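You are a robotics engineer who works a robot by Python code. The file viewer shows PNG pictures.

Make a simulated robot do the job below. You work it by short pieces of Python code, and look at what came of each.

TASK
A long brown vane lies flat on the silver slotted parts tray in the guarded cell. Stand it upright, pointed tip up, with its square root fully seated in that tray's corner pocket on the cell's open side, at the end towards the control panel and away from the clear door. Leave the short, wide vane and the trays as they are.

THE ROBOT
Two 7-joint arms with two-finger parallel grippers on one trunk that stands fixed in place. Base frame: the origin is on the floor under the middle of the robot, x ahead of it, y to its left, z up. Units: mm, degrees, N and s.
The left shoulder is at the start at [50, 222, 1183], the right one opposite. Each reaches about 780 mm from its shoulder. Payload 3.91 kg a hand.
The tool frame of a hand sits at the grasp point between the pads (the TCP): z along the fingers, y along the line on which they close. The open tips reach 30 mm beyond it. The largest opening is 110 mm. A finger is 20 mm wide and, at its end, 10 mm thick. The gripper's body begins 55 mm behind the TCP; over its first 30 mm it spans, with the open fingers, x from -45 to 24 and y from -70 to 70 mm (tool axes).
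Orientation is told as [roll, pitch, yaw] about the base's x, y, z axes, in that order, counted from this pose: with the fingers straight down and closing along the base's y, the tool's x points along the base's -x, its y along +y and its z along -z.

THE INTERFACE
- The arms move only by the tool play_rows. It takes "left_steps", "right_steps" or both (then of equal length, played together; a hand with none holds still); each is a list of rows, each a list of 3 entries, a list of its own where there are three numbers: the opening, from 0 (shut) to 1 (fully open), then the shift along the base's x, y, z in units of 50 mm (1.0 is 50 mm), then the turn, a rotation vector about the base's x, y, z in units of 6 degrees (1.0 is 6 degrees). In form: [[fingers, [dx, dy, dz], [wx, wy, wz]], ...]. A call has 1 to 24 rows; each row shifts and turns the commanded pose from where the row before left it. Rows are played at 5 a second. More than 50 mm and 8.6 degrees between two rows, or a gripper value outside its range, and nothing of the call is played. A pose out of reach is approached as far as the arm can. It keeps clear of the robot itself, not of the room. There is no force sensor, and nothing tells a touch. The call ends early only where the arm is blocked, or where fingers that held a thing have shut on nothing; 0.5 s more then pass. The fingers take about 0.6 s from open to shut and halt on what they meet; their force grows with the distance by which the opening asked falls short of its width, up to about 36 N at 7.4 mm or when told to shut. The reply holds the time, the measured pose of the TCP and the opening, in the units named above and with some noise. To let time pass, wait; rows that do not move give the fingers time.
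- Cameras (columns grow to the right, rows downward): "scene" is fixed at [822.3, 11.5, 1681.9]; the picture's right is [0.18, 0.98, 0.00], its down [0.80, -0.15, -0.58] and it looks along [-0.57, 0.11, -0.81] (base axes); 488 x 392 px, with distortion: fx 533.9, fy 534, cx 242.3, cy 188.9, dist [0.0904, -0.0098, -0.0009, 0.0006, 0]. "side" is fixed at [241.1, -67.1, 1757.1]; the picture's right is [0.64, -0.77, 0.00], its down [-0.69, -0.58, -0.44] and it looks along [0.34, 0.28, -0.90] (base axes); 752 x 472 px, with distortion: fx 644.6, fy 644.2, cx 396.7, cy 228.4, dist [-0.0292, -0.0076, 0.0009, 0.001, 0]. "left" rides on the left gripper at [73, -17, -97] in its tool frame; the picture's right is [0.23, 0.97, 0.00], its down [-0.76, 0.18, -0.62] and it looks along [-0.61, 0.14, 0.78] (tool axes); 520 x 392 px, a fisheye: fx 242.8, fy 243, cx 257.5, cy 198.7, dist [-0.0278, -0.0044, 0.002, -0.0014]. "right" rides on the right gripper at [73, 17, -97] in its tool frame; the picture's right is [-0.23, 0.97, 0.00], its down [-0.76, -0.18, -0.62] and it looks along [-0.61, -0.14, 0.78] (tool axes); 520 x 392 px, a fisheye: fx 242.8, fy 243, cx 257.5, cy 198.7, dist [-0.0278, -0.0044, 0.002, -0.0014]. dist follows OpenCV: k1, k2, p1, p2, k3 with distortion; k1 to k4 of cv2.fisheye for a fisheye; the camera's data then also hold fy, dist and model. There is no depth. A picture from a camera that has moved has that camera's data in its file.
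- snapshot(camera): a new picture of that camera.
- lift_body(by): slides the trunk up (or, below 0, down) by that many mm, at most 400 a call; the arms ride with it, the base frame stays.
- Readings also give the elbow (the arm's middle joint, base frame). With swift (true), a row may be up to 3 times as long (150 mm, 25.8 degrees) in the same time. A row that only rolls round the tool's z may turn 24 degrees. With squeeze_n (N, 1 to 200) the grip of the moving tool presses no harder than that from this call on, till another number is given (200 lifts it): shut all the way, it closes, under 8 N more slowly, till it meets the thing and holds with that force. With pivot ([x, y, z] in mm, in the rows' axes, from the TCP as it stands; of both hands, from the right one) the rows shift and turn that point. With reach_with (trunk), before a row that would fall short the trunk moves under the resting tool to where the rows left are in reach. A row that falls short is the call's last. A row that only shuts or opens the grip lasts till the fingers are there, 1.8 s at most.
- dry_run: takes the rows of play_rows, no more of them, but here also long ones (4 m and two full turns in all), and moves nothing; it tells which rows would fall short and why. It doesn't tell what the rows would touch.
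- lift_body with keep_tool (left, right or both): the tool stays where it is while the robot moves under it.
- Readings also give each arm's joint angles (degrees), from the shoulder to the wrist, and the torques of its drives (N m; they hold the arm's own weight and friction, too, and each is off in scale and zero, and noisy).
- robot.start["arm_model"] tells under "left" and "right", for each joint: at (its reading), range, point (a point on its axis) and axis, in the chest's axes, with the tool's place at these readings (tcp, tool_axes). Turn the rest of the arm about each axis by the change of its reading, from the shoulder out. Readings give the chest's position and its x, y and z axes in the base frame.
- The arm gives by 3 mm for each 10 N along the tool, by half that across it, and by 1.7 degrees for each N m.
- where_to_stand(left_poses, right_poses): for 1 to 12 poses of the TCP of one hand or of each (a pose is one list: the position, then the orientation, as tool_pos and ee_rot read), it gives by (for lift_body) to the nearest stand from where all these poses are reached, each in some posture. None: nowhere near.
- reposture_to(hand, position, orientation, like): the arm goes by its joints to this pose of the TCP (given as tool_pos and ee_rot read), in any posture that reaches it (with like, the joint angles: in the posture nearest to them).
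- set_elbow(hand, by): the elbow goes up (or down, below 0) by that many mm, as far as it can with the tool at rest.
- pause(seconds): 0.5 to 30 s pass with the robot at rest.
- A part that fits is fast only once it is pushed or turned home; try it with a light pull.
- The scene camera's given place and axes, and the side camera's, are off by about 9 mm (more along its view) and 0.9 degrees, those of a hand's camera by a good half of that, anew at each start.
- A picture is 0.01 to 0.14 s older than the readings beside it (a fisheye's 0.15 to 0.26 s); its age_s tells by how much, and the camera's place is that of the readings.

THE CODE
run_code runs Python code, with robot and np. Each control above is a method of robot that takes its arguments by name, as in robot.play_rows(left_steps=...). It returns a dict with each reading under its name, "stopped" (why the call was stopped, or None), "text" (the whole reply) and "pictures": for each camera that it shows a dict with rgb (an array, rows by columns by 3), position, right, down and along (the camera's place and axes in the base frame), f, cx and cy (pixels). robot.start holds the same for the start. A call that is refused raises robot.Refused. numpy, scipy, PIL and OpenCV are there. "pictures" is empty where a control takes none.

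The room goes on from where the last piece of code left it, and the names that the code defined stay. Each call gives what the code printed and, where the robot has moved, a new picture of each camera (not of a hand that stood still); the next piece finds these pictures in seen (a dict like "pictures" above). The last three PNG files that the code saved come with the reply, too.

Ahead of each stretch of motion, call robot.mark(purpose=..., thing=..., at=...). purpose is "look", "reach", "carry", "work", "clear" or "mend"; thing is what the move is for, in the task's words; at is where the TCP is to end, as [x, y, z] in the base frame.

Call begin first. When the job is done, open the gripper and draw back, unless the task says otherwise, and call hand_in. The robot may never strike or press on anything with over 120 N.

Request:
begin()

```text
The code runs in /workdir/runs/start0.
clock: 0.0
left_tool_pos: [362.2, 292.5, 1170.1]
left_ee_rot: [0.0, -0.1, 0.0]
left_width: 109.7
left_joint angles: [-17.0, 127.4, 33.6, 110.8, 127.3, -87.6, 36.7]
left_joint torques: [7.3, 5.56, 4.7, -2.75, 0.02, -0.08, -0.08]
left_elbow: [123.7, 450.7, 1361.2]
right_tool_pos: [335.1, -68.3, 1243.5]
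right_ee_rot: [0.1, -0.1, -0.1]
right_width: 109.9
right_joint angles: [115.3, 24.2, -70.0, 99.6, -59.7, 113.5, -93.8]
right_joint torques: [14.45, 0.4, 4.87, -1.53, 0.06, -0.1, 0.06]
right_elbow: [300.8, -327.5, 1309.2]
trunk travel left (down, up): [-425.0, 57.0]
chest position: [0.3, 1.2, 1183.7]
chest axes: [[1.0, 0.0, 0.0], [0.0, 1.0, 0.0], [0.0, 0.0, 1.0]]
at 0 s; pictures: scene, right, left, side
```

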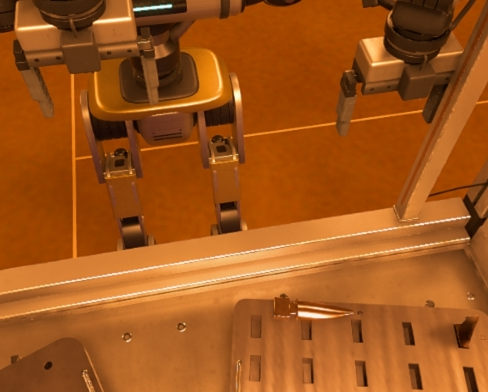

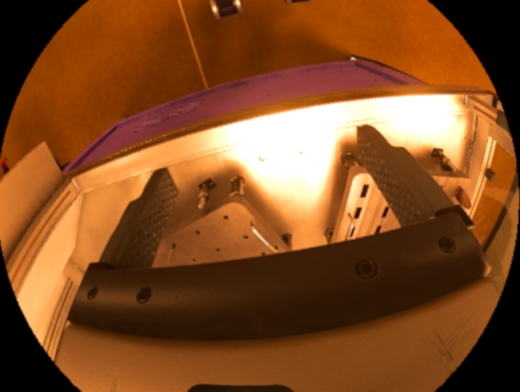

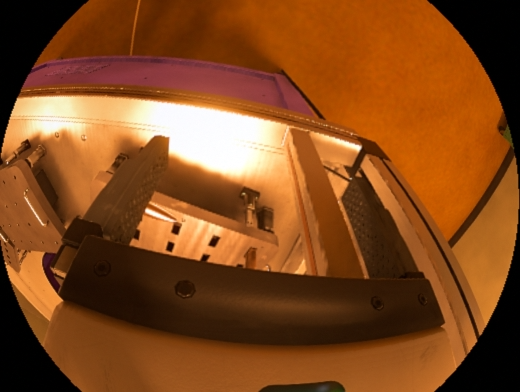

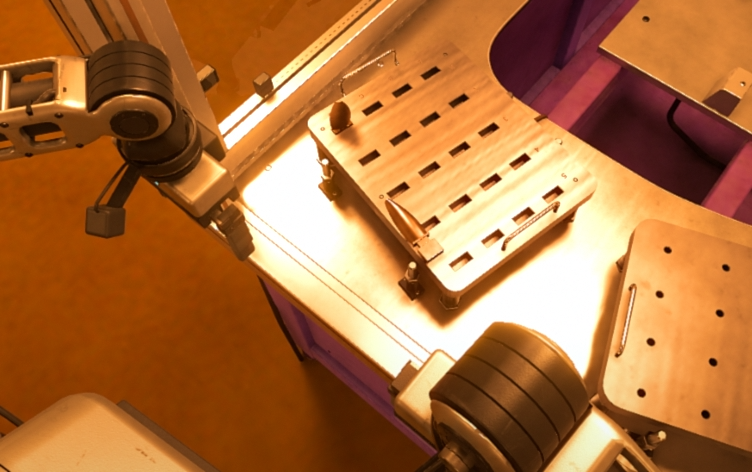

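```python
import cv2, json
from PIL import Image
S=robot.start
print(S.keys())
print(S['text'])
for k,v in S['pictures'].items():
    print(k,{a:(b if a!='rgb' else b.shape) for a,b in v.items()})
print(S['arm_model'])
def crop(rgb,x0,y0,x1,y1,s,name):
    im=Image.fromarray(rgb).crop((x0,y0,x1,y1)).resize(((x1-x0)*s,(y1-y0)*s),Image.BICUBIC); im.save(name)
P=S['pictures']
crop(P['side']['rgb'],290,30,610,320,4,'a.png')
crop(P['scene']['rgb'],220,270,488,392,5,'b.png')
```

```text
dict_keys(['stopped', 'text', 'clock', 'left_tool_pos', 'left_ee_rot', 'left_width', 'left_joint angles', 'left_joint torques', 'left_elbow', 'right_tool_pos', 'right_ee_rot', 'right_width', 'right_joint angles', 'right_joint torques', 'right_elbow', 'trunk travel left (down, up)', 'chest position', 'chest axes', 'pictures', 'arm_model'])
clock: 0.0
left_tool_pos: [362.2, 292.5, 1170.1]
left_ee_rot: [0.0, -0.1, 0.0]
left_width: 109.7
left_joint angles: [-17.0, 127.4, 33.6, 110.8, 127.3, -87.6, 36.7]
left_joint torques: [7.3, 5.56, 4.7, -2.75, 0.02, -0.08, -0.08]
left_elbow: [123.7, 450.7, 1361.2]
right_tool_pos: [335.1, -68.3, 1243.5]
right_ee_rot: [0.1, -0.1, -0.1]
right_width: 109.9
right_joint angles: [115.3, 24.2, -70.0, 99.6, -59.7, 113.5, -93.8]
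right_joint torques: [14.45, 0.4, 4.87, -1.53, 0.06, -0.1, 0.06]
right_elbow: [300.8, -327.5, 1309.2]
trunk travel left (down, up): [-425.0, 57.0]
chest position: [0.3, 1.2, 1183.7]
chest axes: [[1.0, 0.0, 0.0], [0.0, 1.0, 0.0], [0.0, 0.0, 1.0]]
scene {'position': array([ 822.3,   11.5, 1681.9]), 'right': array([0.1834, 0.983 , 0.    ]), 'down': array([ 0.798 , -0.1489, -0.5839]), 'along': array([-0.574 ,  0.1071, -0.8118]), 'f': 533.9, 'cx': 242.3, 'cy': 188.9, 'fy': 534.0, 'dist': array([ 0.0904, -0.0098, -0.0009,  0.0006,  0.    ]), 'model': 'radial', 'age_s': 0.017, 'rgb': (392, 488, 3)}
right {'position': array([ 261.5,  -50.9, 1340.8]), 'right': array([0.229 , 0.9734, 0.0029]), 'down': array([ 0.7604, -0.1808,  0.6238]), 'along': array([ 0.6077, -0.1406, -0.7816]), 'f': 242.8, 'cx': 257.5, 'cy': 198.7, 'fy': 243.0, 'dist': array([-0.0278, -0.0044,  0.002 , -0.0014]), 'model': 'fisheye', 'age_s': 0.213, 'rgb': (392, 520, 3)}
left {'position': array([ 288.7,  275.1, 1267.5]), 'right': array([-2.292e-01,  9.734e-01,  2.000e-04]), 'down': array([0.7608, 0.179 , 0.6238]), 'along': array([ 0.6072,  0.1432, -0.7816]), 'f': 242.8, 'cx': 257.5, 'cy': 198.7, 'fy': 243.0, 'dist': array([-0.0278, -0.0044,  0.002 , -0.0014]), 'model': 'fisheye', 'age_s': 0.184, 'rgb': (392, 520, 3)}
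side {'position': array([ 241.1,  -67.1, 1757.1]), 'right': array([ 0.6413, -0.7673,  0.    ]), 'down': array([-0.6885, -0.5755, -0.4413]), 'along': array([ 0.3386,  0.283 , -0.8974]), 'f': 644.6, 'cx': 396.7, 'cy': 228.4, 'fy': 644.2, 'dist': array([-0.0292, -0.0076,  0.0009,  0.001 ,  0.    ]), 'model': 'radial', 'age_s': 0.035, 'rgb': (472, 752, 3)}
{'left': {'at': [-17.04, 127.44, 33.63, 110.78, 127.34, -87.63, 36.67], 'range': [[-66.0, 170.0], [-23.0, 147.0], [-147.0, 147.0], [2.0, 144.0], [-164.0, 164.0], [-115.0, 115.0], [-172.0, 172.0]], 'point': [[50.0, 157.8, 0.0], [50.0, 222.2, 0.0], [65.9, 293.1, 51.9], [121.5, 451.8, 176.5], [205.3, 409.3, 184.8], [362.3, 292.5, 176.7], [362.3, 292.5, 121.7]], 'axis': [[0.0, -1.0, 0.0], [0.9561, 0.0, -0.2931], [-0.1782, -0.794, -0.5812], [0.3358, 0.5062, -0.7944], [-0.8016, 0.5964, 0.0412], [-0.5969, -0.8023, 0.0], [-0.0001, 0.0001, 1.0]], 'slides': [False, False, False, False, False, False, False], 'tcp': [362.3, 292.5, -13.3], 'tool_axes': [[-1.0, -0.0003, -0.0001], [-0.0003, 1.0, -0.0001], [0.0001, -0.0001, -1.0]]}, 'right': {'at': [115.29, 24.15, -70.03, 99.6, -59.68, 113.52, -93.8], 'range': [[-66.0, 170.0], [-23.0, 147.0], [-147.0, 147.0], [2.0, 144.0], [-164.0, 164.0], [-115.0, 115.0], [-172.0, 172.0]], 'point': [[50.0, -157.8, 0.0], [50.0, -222.2, 0.0], [123.7, -258.8, 34.8], [299.6, -326.9, 125.5], [322.2, -247.8, 171.7], [334.2, -68.9, 250.3], [334.2, -68.7, 195.3]], 'axis': [[0.0, -1.0, 0.0], [0.4272, 0.0, -0.9042], [0.825, -0.4092, 0.3898], [-0.5278, -0.3116, 0.7901], [0.0614, 0.9138, 0.4014], [-0.9977, 0.0675, -0.001], [0.0012, 0.0025, -1.0]], 'slides': [False, False, False, False, False, False, False], 'tcp': [334.4, -68.4, 60.3], 'tool_axes': [[-1.0, 0.0012, -0.0012], [0.0011, 1.0, 0.0025], [0.0012, 0.0025, -1.0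]]}}
at 0 s; pictures: a.png, b.png
```

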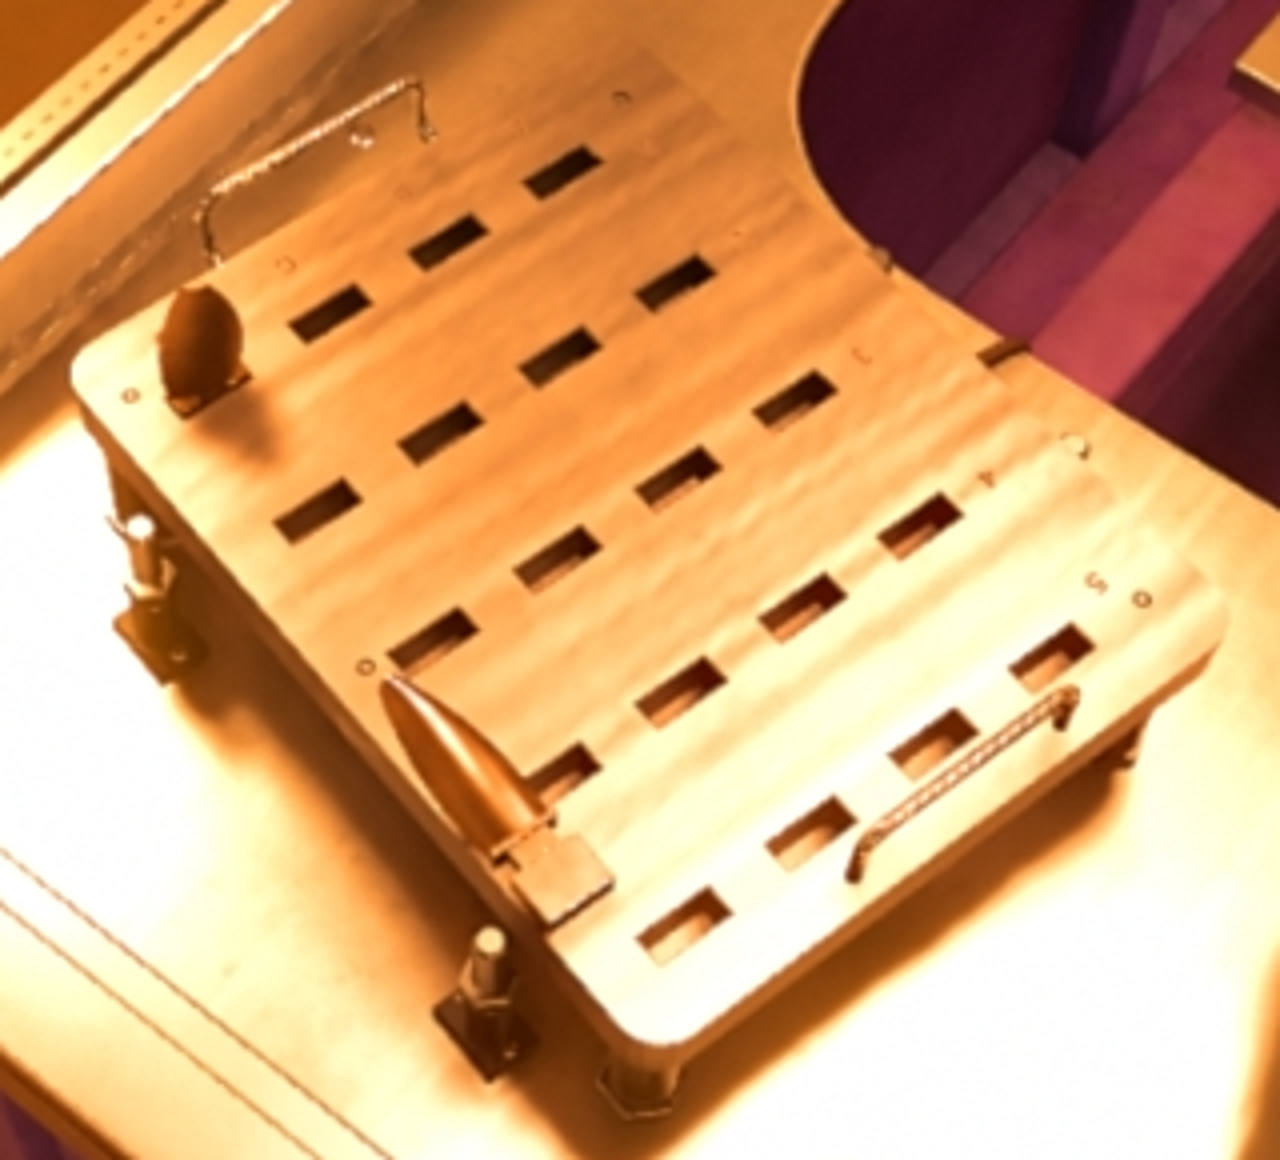

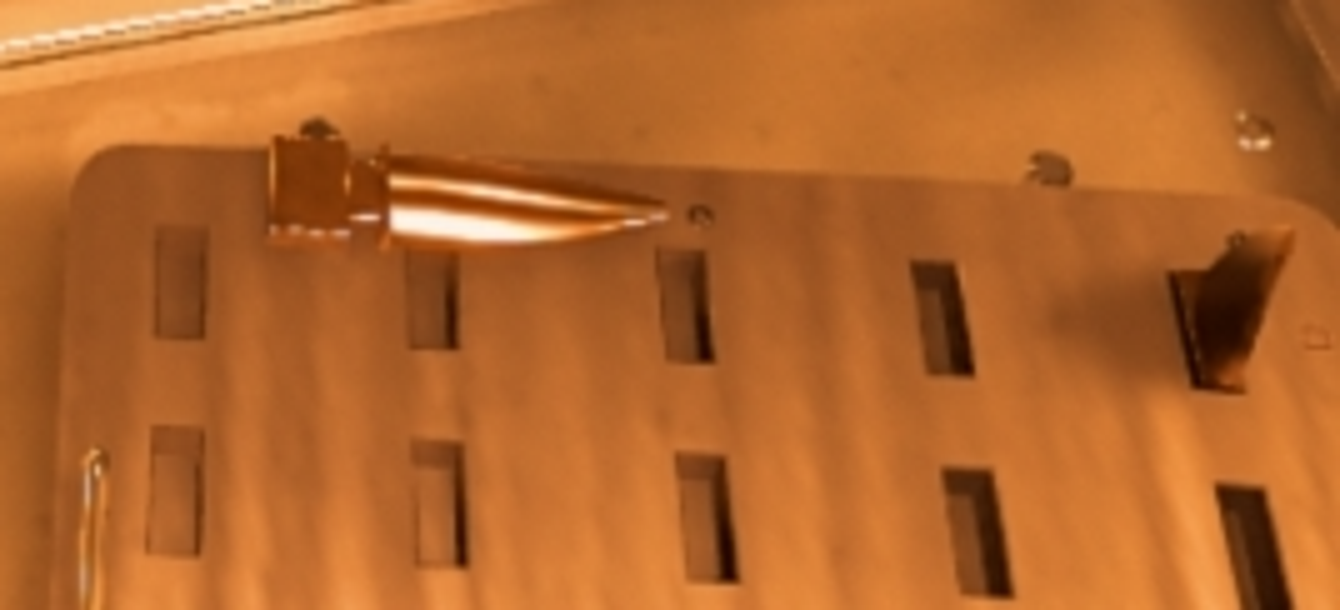

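```python
from scipy.spatial.transform import Rotation as Rot
from scipy.optimize import least_squares
np.set_printoptions(precision=2,suppress=True,linewidth=160)
def K(c): return np.array([[c['f'],0,c['cx']],[0,c['fy'],c['cy']],[0,0,1.]])
def Rc(c):
    M=np.array([c['right'],c['down'],c['along']],float); u,_,v=np.linalg.svd(M); return u@v
def proj(c,X):
    X=np.atleast_2d(np.array(X,float)); Y=(X-c['position'])@Rc(c).T
    if c['model']=='fisheye':
        r=np.hypot(Y[:,0],Y[:,1]); th=np.arctan2(r,Y[:,2]); k=c['dist']
        td=th*(1+k[0]*th**2+k[1]*th**4+k[2]*th**6+k[3]*th**8)
        return np.c_[c['f']*td*Y[:,0]/r+c['cx'],c['fy']*td*Y[:,1]/r+c['cy']]
    return cv2.projectPoints(Y.reshape(-1,1,3),np.zeros(3),np.zeros(3),K(c),np.array(c['dist'],float))[0].reshape(-1,2)
def ray(c,uv):
    uv=np.array(uv,float).reshape(-1,1,2)
    if c['model']=='fisheye': n=cv2.fisheye.undistortPoints(uv,K(c),np.array(c['dist'],float))
    else: n=cv2.undistortPoints(uv,K(c),np.array(c['dist'],float))
    n=n.reshape(-1,2); d=np.c_[n,np.ones(len(n))]@Rc(c)
    return d/np.linalg.norm(d,axis=1)[:,None]
def onz(c,uv,z):
    d=ray(c,uv); return c['position']+d*((z-c['position'][2])/d[:,2])[:,None]
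def tri(obs):
    A=np.zeros((3,3));b=np.zeros(3)
    for c,uv in obs:
        d=ray(c,uv)[0]; M=np.eye(3)-np.outer(d,d); A+=M; b+=M@c['position']
    X=np.linalg.solve(A,b)
    return X,[float(np.linalg.norm(np.cross(X-c['position'],ray(c,uv)[0]))) for c,uv in obs]
def avg(cam,n=8):
    L=[robot.snapshot(camera=cam)['pictures'][cam] for i in range(n)]
    c=dict(L[-1]); c['f32']=np.mean([l['rgb'].astype(np.float32) for l in L],0); c['rgb']=np.clip(c['f32']+.5,0,255).astype(np.uint8)
    for k in ['position','right','down','along']: c[k]=np.mean([l[k] for l in L],0)
    return c
A0={k:avg(k) for k in ['side','scene','left','right']}
def uncrop(p,x0,y0,s): return (np.array(p,float)+.5)/s-.5+[x0,y0]
sd=lambda p:uncrop(p,290,30,4); sc=lambda p:uncrop(p,220,270,5)
pairs={'p5a':((685,925),(181,283)),'p5b':((810,834),(176,491)),'p3a':((433,643),(686,306)),'p3b':((557,560),(706,517)),'p2a':((317,511),(942,318)),'p2b':((440,433),(979,532)),'p4b':((681,693),(440,503)),'p1b':((330,314),(1252,548)),'screw':((366,666),(700,214)),'tip':((387,678),(668,214)),'rootA':((613,881),(271,234)),'rootB':((551,922),(272,140)),'shorttip':((195,287),(1285,232))}
for k,(a,b) in pairs.items():
    print(k,*tri([(A0['side'],sd(a)),(A0['scene'],sc(b))]))
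crop(A0['side']['rgb'],370,185,490,285,10,'a.png')
crop(A0['scene']['rgb'],240,280,370,350,10,'b.png')
crop(A0['left']['rgb'],90,120,330,290,5,'c.png')
```

```text
p5a [553.64  82.05 975.8 ] [1.7255363404908273, 1.7255363404908488]
p5b [607.58  70.03 974.49] [1.9872982188356174, 1.987298218835664]
p3a [583.42 215.73 972.96] [1.1111365467146268, 1.1111365467147012]
p3b [637.8  203.51 972.6 ] [1.3729044497179803, 1.372904449718035]
p2a [598.41 282.41 973.02] [1.1451057246356868, 1.1451057246357703]
p2b [653.06 270.79 971.9 ] [0.8891500679035359, 0.8891500679034936]
p4b [622.76 136.61 973.91] [1.5210621164147644, 1.5210621164146587]
p1b [667.99 337.04 971.44] [0.6871976530948639, 0.687197653094977]
screw [560.13 226.66 976.16] [0.9632089380309914, 0.9632089380309045]
tip [559.84 216.93 979.44] [0.8616323467828771, 0.8616323467828924]
rootA [547.67 108.2  983.99] [1.7031490232423714, 1.7031490232424096]
rootB [522.12 114.05 986.79] [1.6550215484433068, 1.6550215484433188]
shorttip [ 611.82  348.22 1036.05] [0.25626018514552484, 0.25626018514558097]
at 0 s; pictures: a.png, b.png, c.png
```

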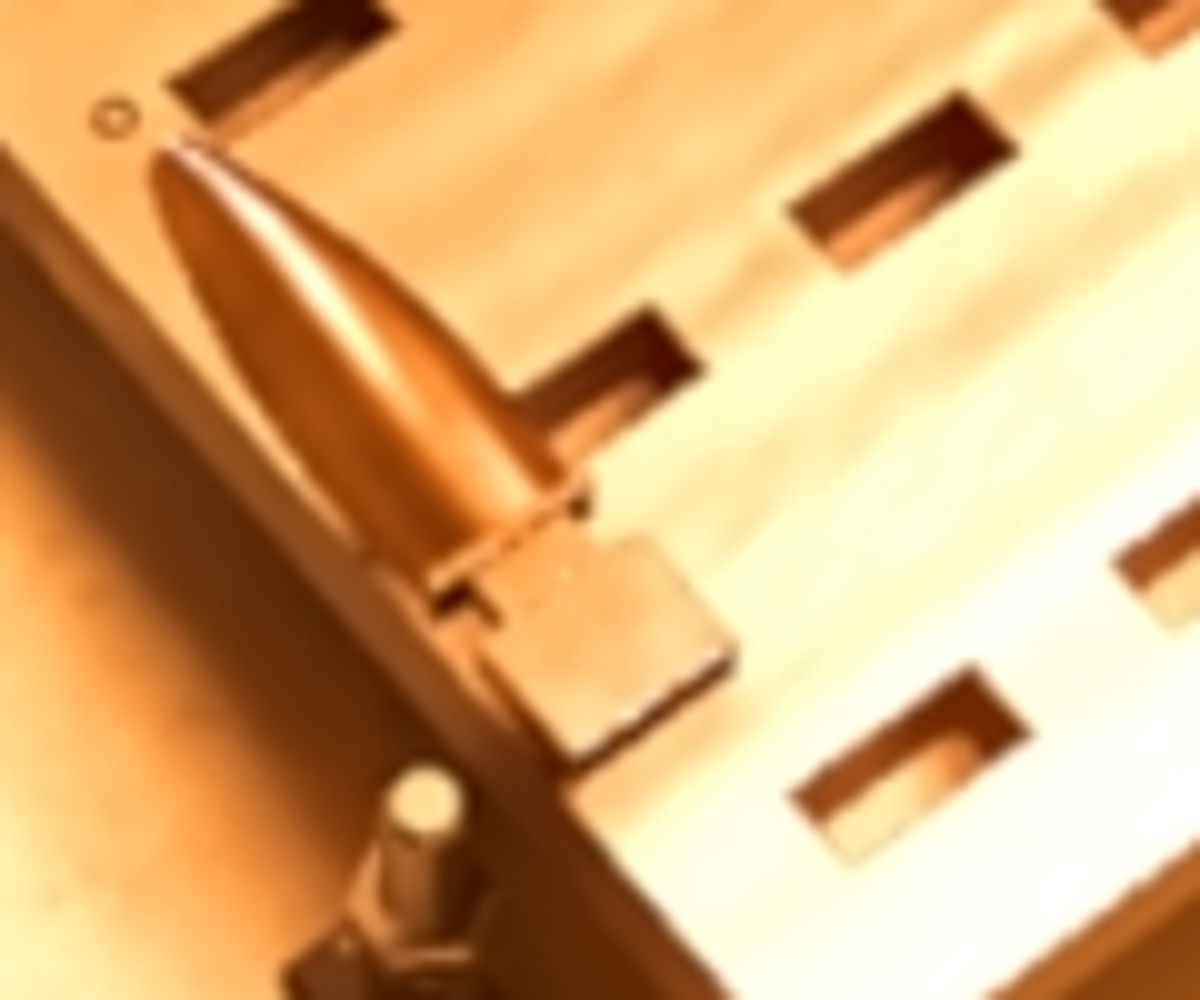

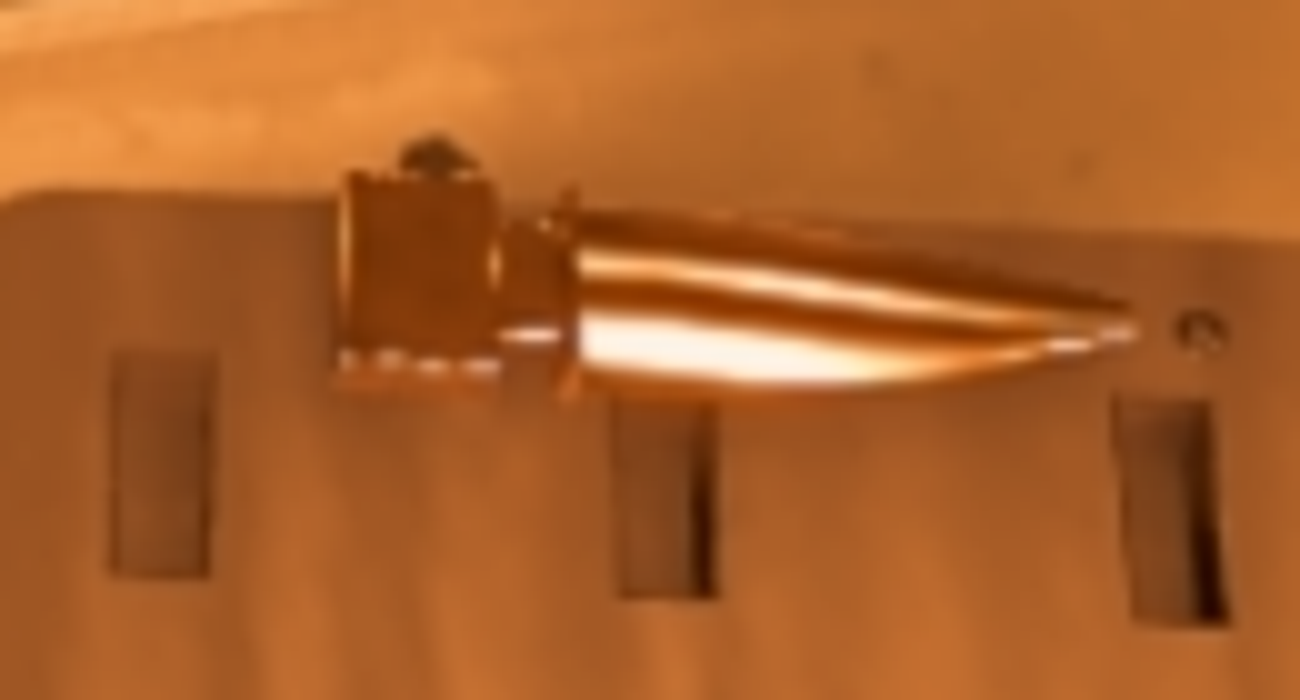

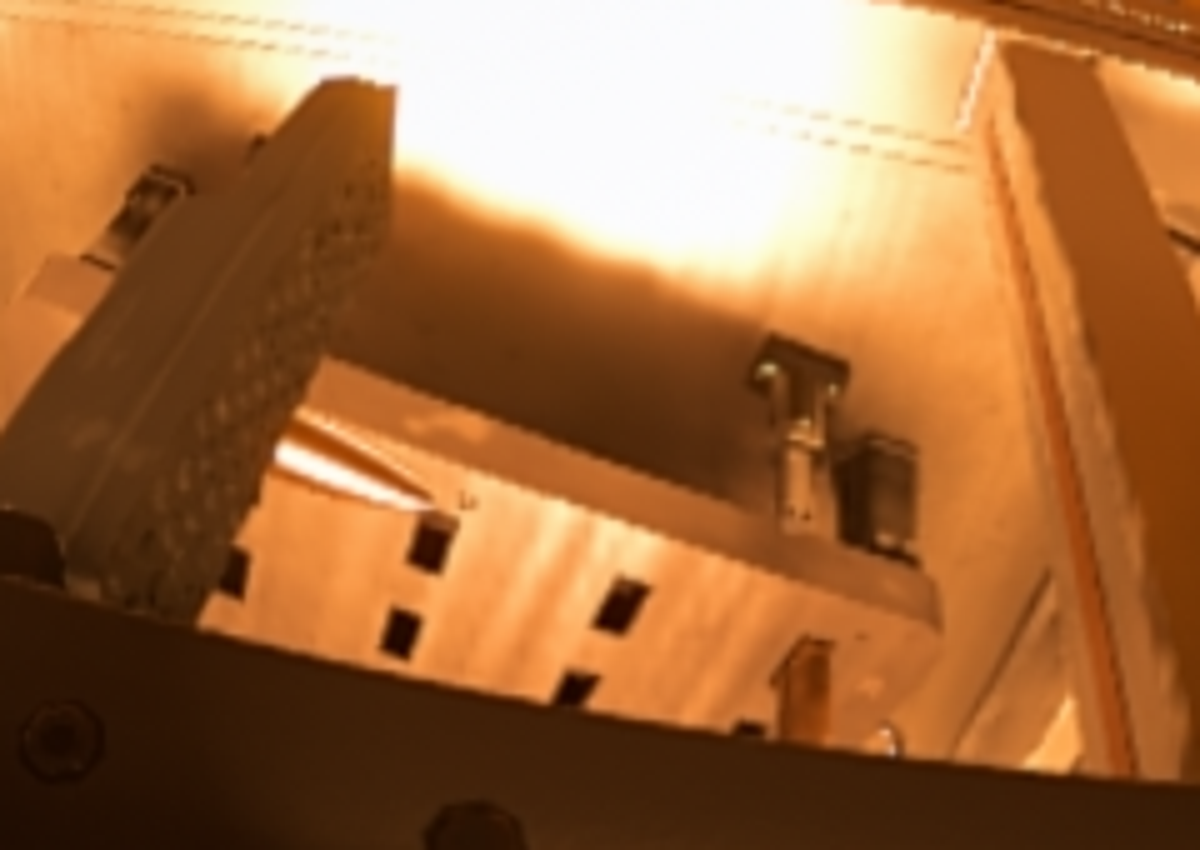

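```python
def cropg(c,x0,y0,x1,y1,s,name,pts=None,lines=None,gamma=1.0,grid=True):
    rgb=c['f32'] if 'f32' in c else c['rgb'].astype(np.float32)
    im=cv2.resize(rgb[y0:y1,x0:x1],None,fx=s,fy=s,interpolation=cv2.INTER_CUBIC)
    im=(255*(np.clip(im,0,255)/255)**gamma).astype(np.uint8).copy()
    f=lambda p:(np.array(p,float)-[x0,y0]+.5)*s-.5
    if grid:
        st=10 if s>=4 else 50
        for x in range((x0//st+1)*st,x1,st):
            X=int(f((x,0))[0]); cv2.line(im,(X,0),(X,8),(0,255,255),1); cv2.putText(im,str(x),(X-12,20),0,.38,(0,255,255),1)
        for y in range((y0//st+1)*st,y1,st):
            Y=int(f((0,y))[1]); cv2.line(im,(0,Y),(8,Y),(0,255,255),1); cv2.putText(im,str(y),(10,Y+4),0,.38,(0,255,255),1)
    if pts is not None:
        for p in pts: cv2.circle(im,tuple(int(v*16) for v in f(p)),3*16,(0,255,0),1,cv2.LINE_AA,4)
    if lines is not None:
        for L in lines: cv2.polylines(im,[(f(L)*16).astype(np.int32)],False,(0,200,255),1,cv2.LINE_AA,4)
    Image.fromarray(im).save(name)
R0=np.diag([-1.,1,-1])
def toolR(rpy): return Rot.from_euler('xyz',rpy,degrees=True).as_matrix()@R0
def rpyof(R): return Rot.from_matrix(R@R0.T).as_euler('xyz',degrees=True)
def fingerlines(p,R,w):
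    L=[]
    for s in (1,-1):
        for yy in (w/2,w/2+10):
            L.append(np.array([[-10,s*yy,-20],[-10,s*yy,30],[10,s*yy,30],[10,s*yy,-20]]))
        for xx in(-10,10): L.append(np.array([[xx,s*w/2,30],[xx,s*(w/2+10),30]]))
    return [l@R.T+p for l in L]
pl=np.array(S['left_tool_pos']);Rl=toolR(S['left_ee_rot']);pr=np.array(S['right_tool_pos']);Rr=toolR(S['right_ee_rot'])
FL=fingerlines(pl,Rl,110)+fingerlines(pr,Rr,110)
cropg(A0['scene'],0,0,488,260,3,'a.png',lines=[proj(A0['scene'],l) for l in FL],gamma=.7)
cropg(A0['side'],70,100,290,280,6,'b.png',lines=[proj(A0['side'],l) for l in FL],gamma=.8)
cropg(A0['left'],0,60,520,360,3,'c.png',lines=[proj(A0['left'],l) for l in FL[:8]],gamma=.7)
print('post base',onz(A0['scene'],[(399,220),(418,217),(394,208)],950))
```

```text
post base [[411.63 344.41 950.  ]
 [411.63 376.07 950.  ]
 [388.12 344.66 950.  ]]
at 0 s; pictures: a.png, b.png, c.png
```

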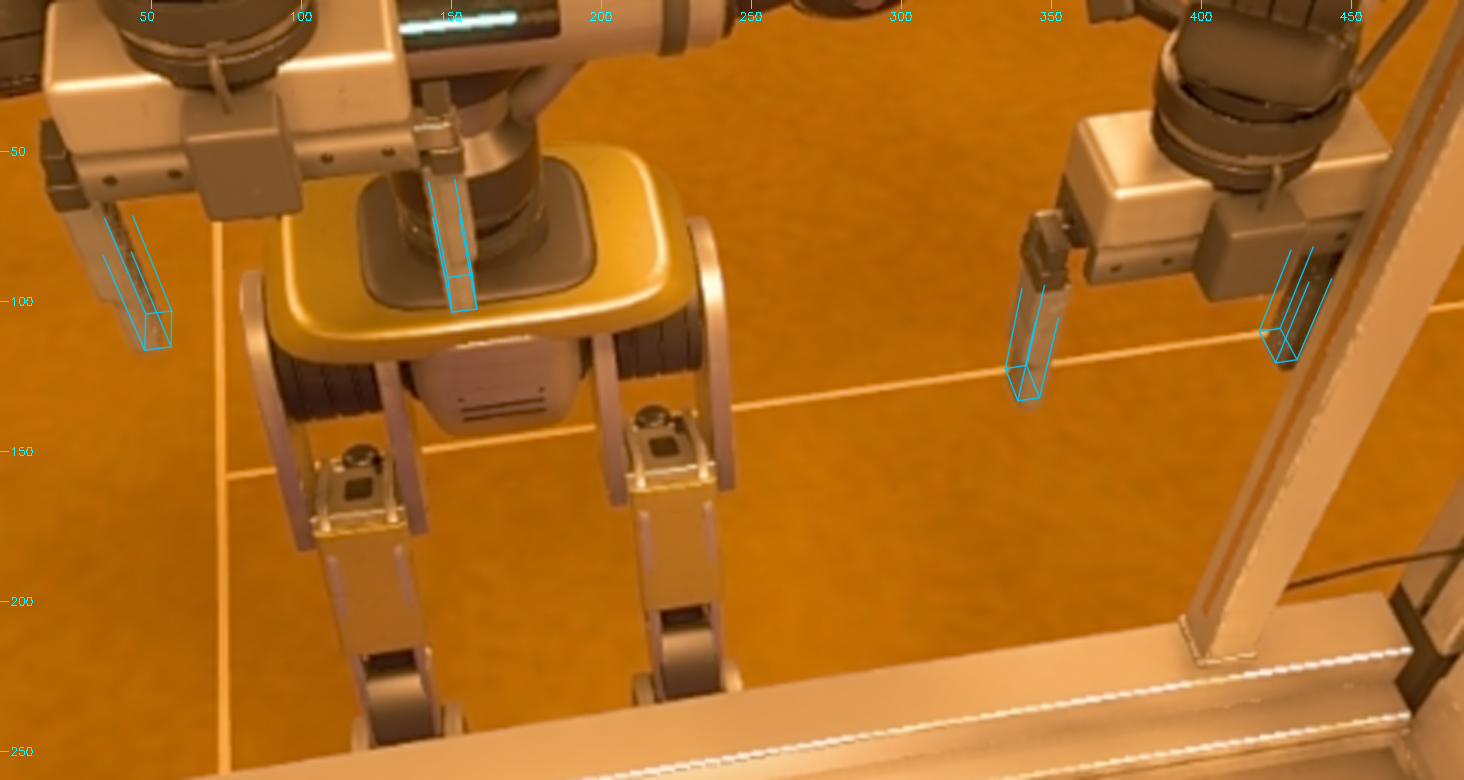

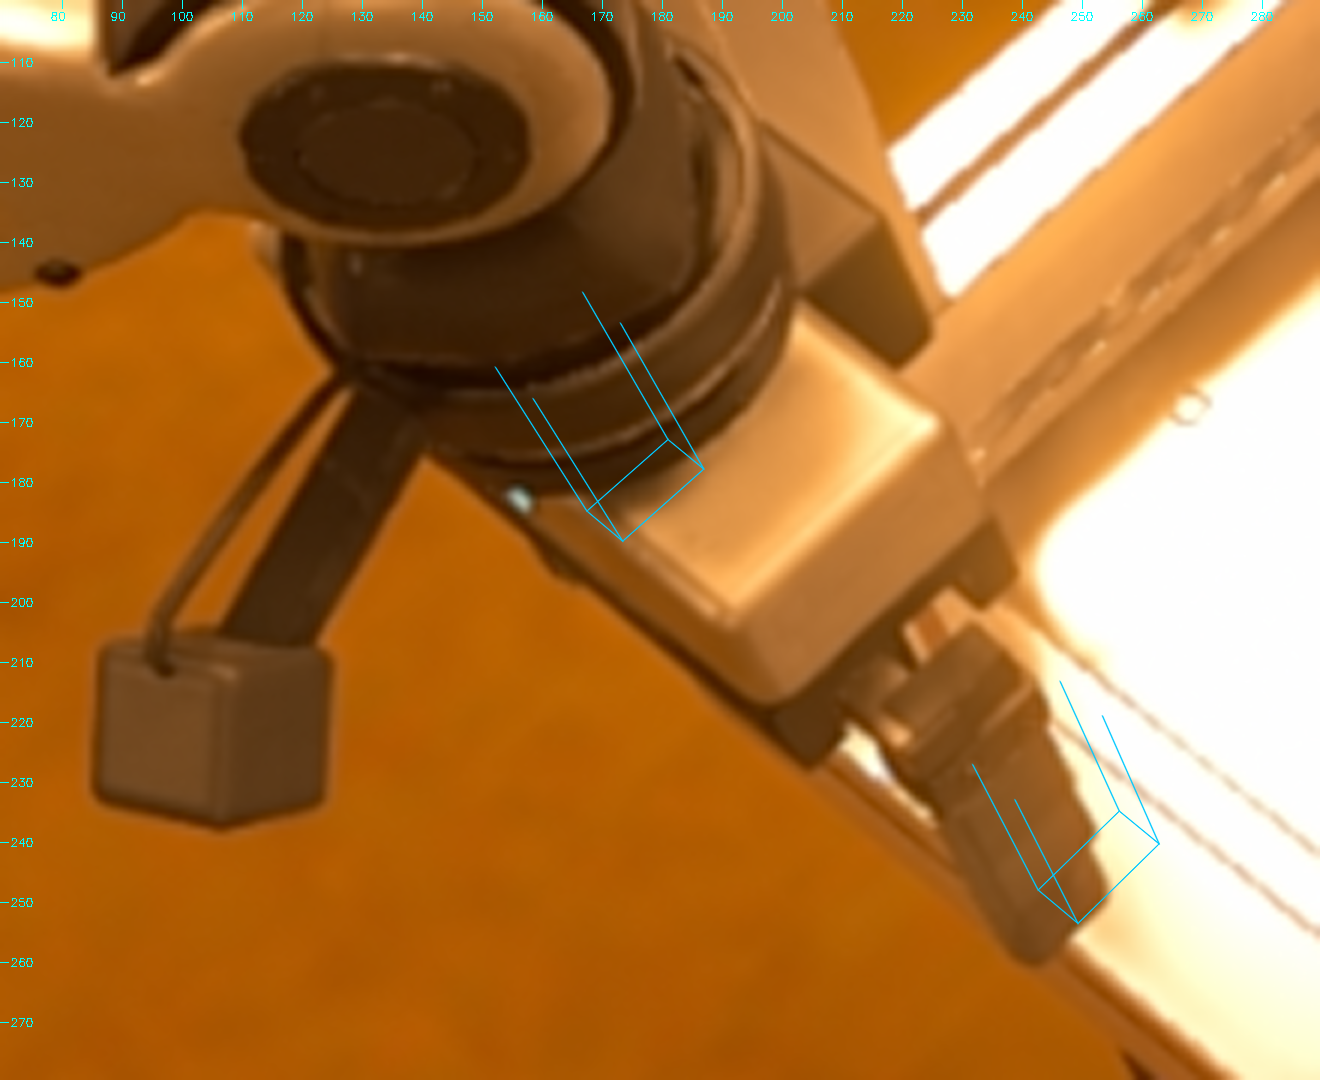

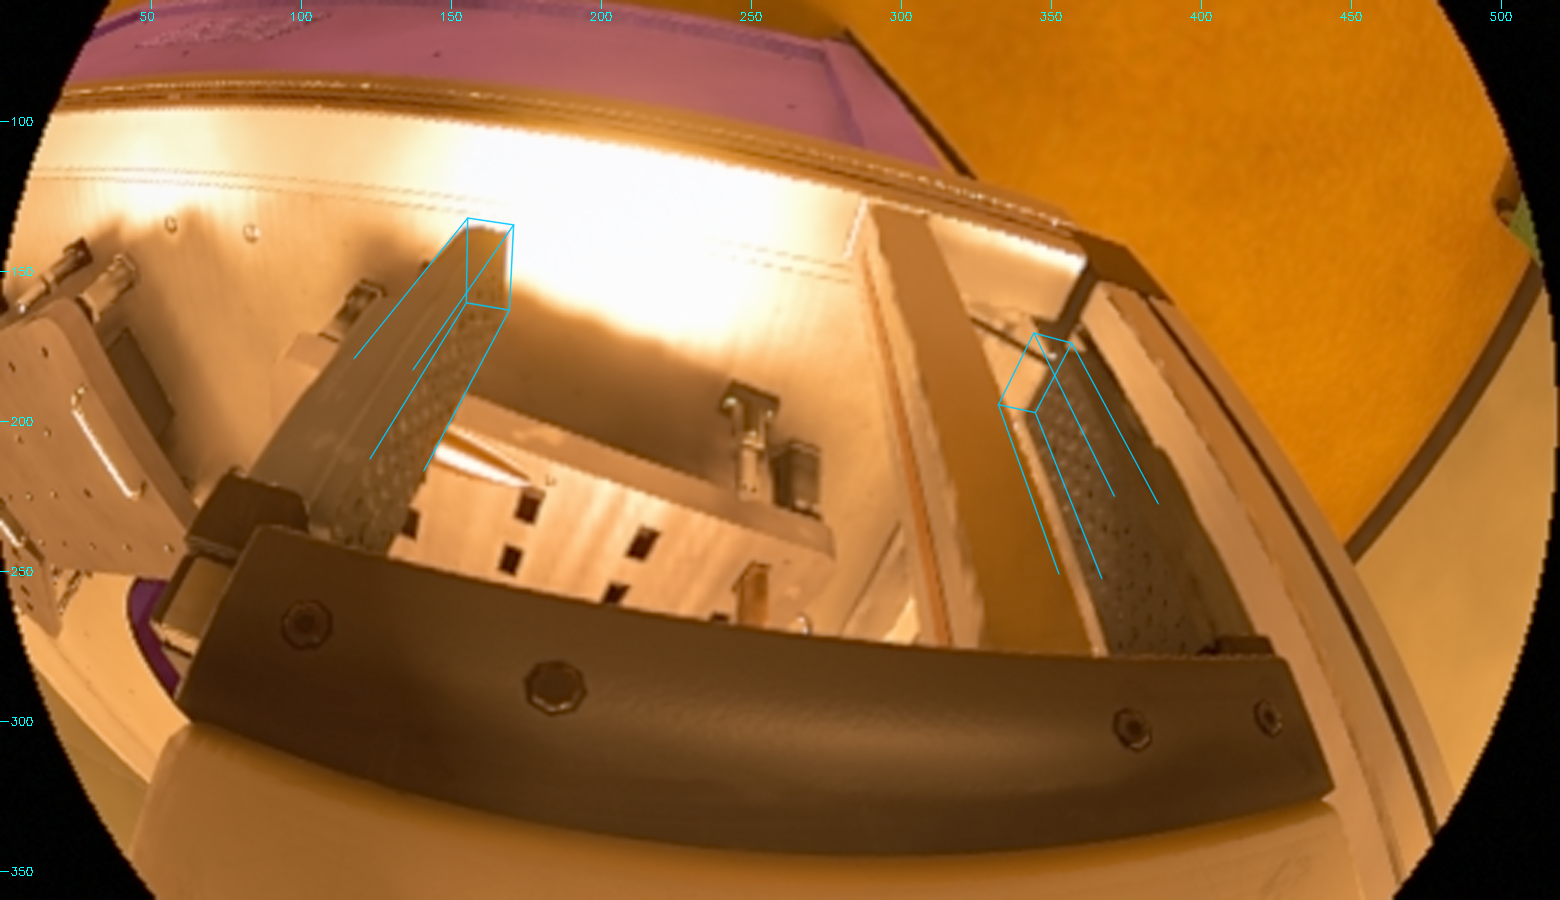

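```python
print(tri([(A0['left'],(288.5,127)),(A0['scene'],(394,206))]),tri([(A0['left'],(281,146)),(A0['scene'],(398.5,220))]))
from scipy.ndimage import map_coordinates, gaussian_filter
def adj(c,d):
    c2=dict(c); R=Rc(c); c2['position']=c['position']+d[:3]@R
    R2=Rot.from_rotvec(np.radians(d[3:6])).as_matrix()@R
    c2['right'],c2['down'],c2['along']=R2; return c2
def Tm(T):
    a=np.radians(T[3]); return np.array([[np.cos(a),-np.sin(a),0],[np.sin(a),np.cos(a),0],[0,0,1]])
def t2b(T,q): return np.array(q,float)@Tm(T).T+T[:3]
def b2t(T,p): return (np.array(p,float)-T[:3])@Tm(T)
# pocket (i along u, j along v), target (0,0)
side_c={(0,0):(685,925),(1,0):(810,834),(3,0):(1052,658),(1,1):(681,693),(2,1):(803,608),(3,1):(920,526),(0,2):(433,643),(1,2):(557,560),(2,2):(678,480),(3,2):(794,402),(0,3):(317,511),(1,3):(440,433),(2,3):(560,357),(3,3):(676,284),(1,4):(330,314),(2,4):(448,243),(3,4):(563,172)}
scene_c={(0,0):(181,283),(1,0):(176,491),(0,2):(686,306),(1,2):(706,517),(0,3):(942,318),(1,3):(979,532),(1,1):(440,503)}
lf=lambda p:uncrop(p,90,120,5)
left_c={(0,2):(431,543),(1,2):(401,633),(0,3):(620,605)}
def res(x):
    T=x[:4];pu,pv=x[4:6];r=[]
    cs=adj(A0['side'],x[6:12]);cc=adj(A0['scene'],x[12:18]);cl=adj(A0['left'],x[18:24])
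    for c,D,f in((cs,side_c,sd),(cc,scene_c,sc),(cl,left_c,lf)):
        r+=list(((proj(c,t2b(T,[[i*pu,j*pv,0] for i,j in D]))-f(list(D.values())))/.3).ravel())
    r+=list((proj(cs,pl+Rl@[0,-65,30])[0]-(248.5,255))/1.5)
    r+=list((proj(cc,pl+Rl@[-8,-60,30])[0]-(343,135))/1.5)
    r+=list((proj(cc,pr+Rr@[-8,-60,30])[0]-(49,116))/1.5)
    r+=list(x[6:18]/np.tile([6,6,9,.6,.6,.6],2))+list(x[18:24]/[3,3,4,.35,.35,.35])
    return np.array(r)
o=least_squares(res,np.r_[553.6,82,974,-12.5,55.5,68.3,np.zeros(18)]);x=o.x
print(x[:6],x[6:].reshape(3,6),o.fun); print(np.sqrt(np.diag(np.linalg.inv(o.jac.T@o.jac)))[:6])
T=x[:4].copy();pu,pv=x[4:6];cs=adj(A0['side'],x[6:12]);cc=adj(A0['scene'],x[12:18]);x0=x.copy()
sd2=lambda p:uncrop(p,370,185,10); sc2=lambda p:uncrop(p,240,280,10)
print('pocket side',b2t(T,onz(cs,sd2([(786,796),(851,868),(1036,735),(971,660)]),T[2])))
print('pocket scene',b2t(T,onz(cc,sc2([(216,354),(110,351),(108,577),(211,579)]),T[2])))
for k,(a,b) in {'tip':((168,143),(1138,322)),'rootfar end':((735,645),(341,360)),'rootnear end':((574,768),(344,172)),'rootfar top':((645,533),(500,368)),'rootnear top':((482,650),(497,180)),'platfar':((583,482),(574,375)),'platnear':((428,585),(572,185))}.items():
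    X,e=tri([(cs,sd2(a)),(cc,sc2(b))]);print(k,b2t(T,X),e[0])
def ortho(c,T,h,u0,u1,v0,v1,s=8,gamma=.8):
    vv,uu=np.meshgrid(np.arange(v0,v1,1/s),np.arange(u0,u1,1/s))
    p=proj(c,t2b(T,np.c_[uu.ravel(),vv.ravel(),np.full(uu.size,h)])).astype(np.float32)
    src=c['f32'] if 'f32' in c else c['rgb'].astype(np.float32)
    im=cv2.remap(src,p[:,0].reshape(uu.shape),p[:,1].reshape(uu.shape),cv2.INTER_CUBIC)
    im=(255*(np.clip(im,0,255)/255)**gamma).astype(np.uint8).copy()
    for v in range(int(np.ceil(v0/10))*10,v1,10):
        cv2.putText(im,str(v),(int((v-v0)*s)-8,12),0,.4,(0,255,255),1)
        for u in range(int(np.ceil(u0/10))*10,u1,10):
            cv2.drawMarker(im,(int((v-v0)*s),int((u-u0)*s)),(0,255,255),cv2.MARKER_CROSS,5,1)
    for u in range(int(np.ceil(u0/10))*10,u1,10): cv2.putText(im,str(u),(2,int((u-u0)*s)+4),0,.4,(0,255,255),1)
    return im
Image.fromarray(np.vstack([ortho(c,T,8,-55,25,-20,150) for c in(cs,cc)])).save('a.png')
cropg(A0['right'],0,100,520,330,3,'b.png',gamma=.8)
cropg(A0['side'],305,85,385,145,12,'c.png',gamma=.7)
```

```text
(array([394.35, 340.49, 966.5 ]), [1.893833752787763, 1.8938337527877827]) (array([422.61, 337.35, 969.6 ]), [2.4518590132539986, 2.4518590132539737])
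[556.05  80.82 999.65 -12.73  53.98  65.8 ] [[ 5.52 -2.76  4.47 -0.47 -0.09 -0.07]
 [-0.49 -0.18  6.93 -0.37 -0.12  0.19]
 [-0.11 -1.    3.05  0.04 -0.1  -0.03]] [-0.88  0.57  0.91 -0.64 -0.09  0.03 -0.06 -0.32 -0.39  0.19 -0.06  0.64 -0.04 -0.61  0.51 -0.42  0.09 -0.39  0.48  0.25  0.34  0.73  0.58  0.33  0.01  0.44
 -0.45  0.18 -0.16 -0.12 -0.13 -1.   -0.67  0.09 -0.02 -0.45  0.02  0.31 -0.25 -0.7   0.49  0.1   0.66 -0.02 -0.84  0.25 -0.04  0.35  0.49 -1.22  0.59  0.91
 -1.    0.35  0.1   0.   -0.5  -0.    0.42  0.44  0.92 -0.46  0.5  -0.79 -0.16 -0.12 -0.08 -0.03  0.77 -0.62 -0.2   0.32 -0.04 -0.33  0.76  0.13 -0.29 -0.09]
[1.59 1.37 2.96 0.28 0.35 0.44]
pocket side [[-15.39   6.35   0.  ]
 [-15.18  -6.33   0.  ]
 [ 15.45  -6.56   0.  ]
 [ 15.68   6.58   0.  ]]
pocket scene [[-15.6    6.78   0.  ]
 [-15.42  -7.35   0.  ]
 [ 15.27  -6.71   0.  ]
 [ 14.97   6.65   0.  ]]
tip [-22.66 127.8    6.61] 0.42650012060635445
rootfar end [-10.87  23.04  11.05] 0.1637421692030593
rootnear end [-37.58  22.97  10.01] 0.3219951343012065
rootfar top [-10.28  43.03  11.26] 0.6542404298117748
rootnear top [-36.9   43.06  10.6 ] 0.7052445759979993
platfar [-11.04  53.61   8.95] 0.11430544377758216
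platnear [-36.69  53.63  11.05] 0.06829896416895691
at 0 s; pictures: a.png, b.png, c.png
```

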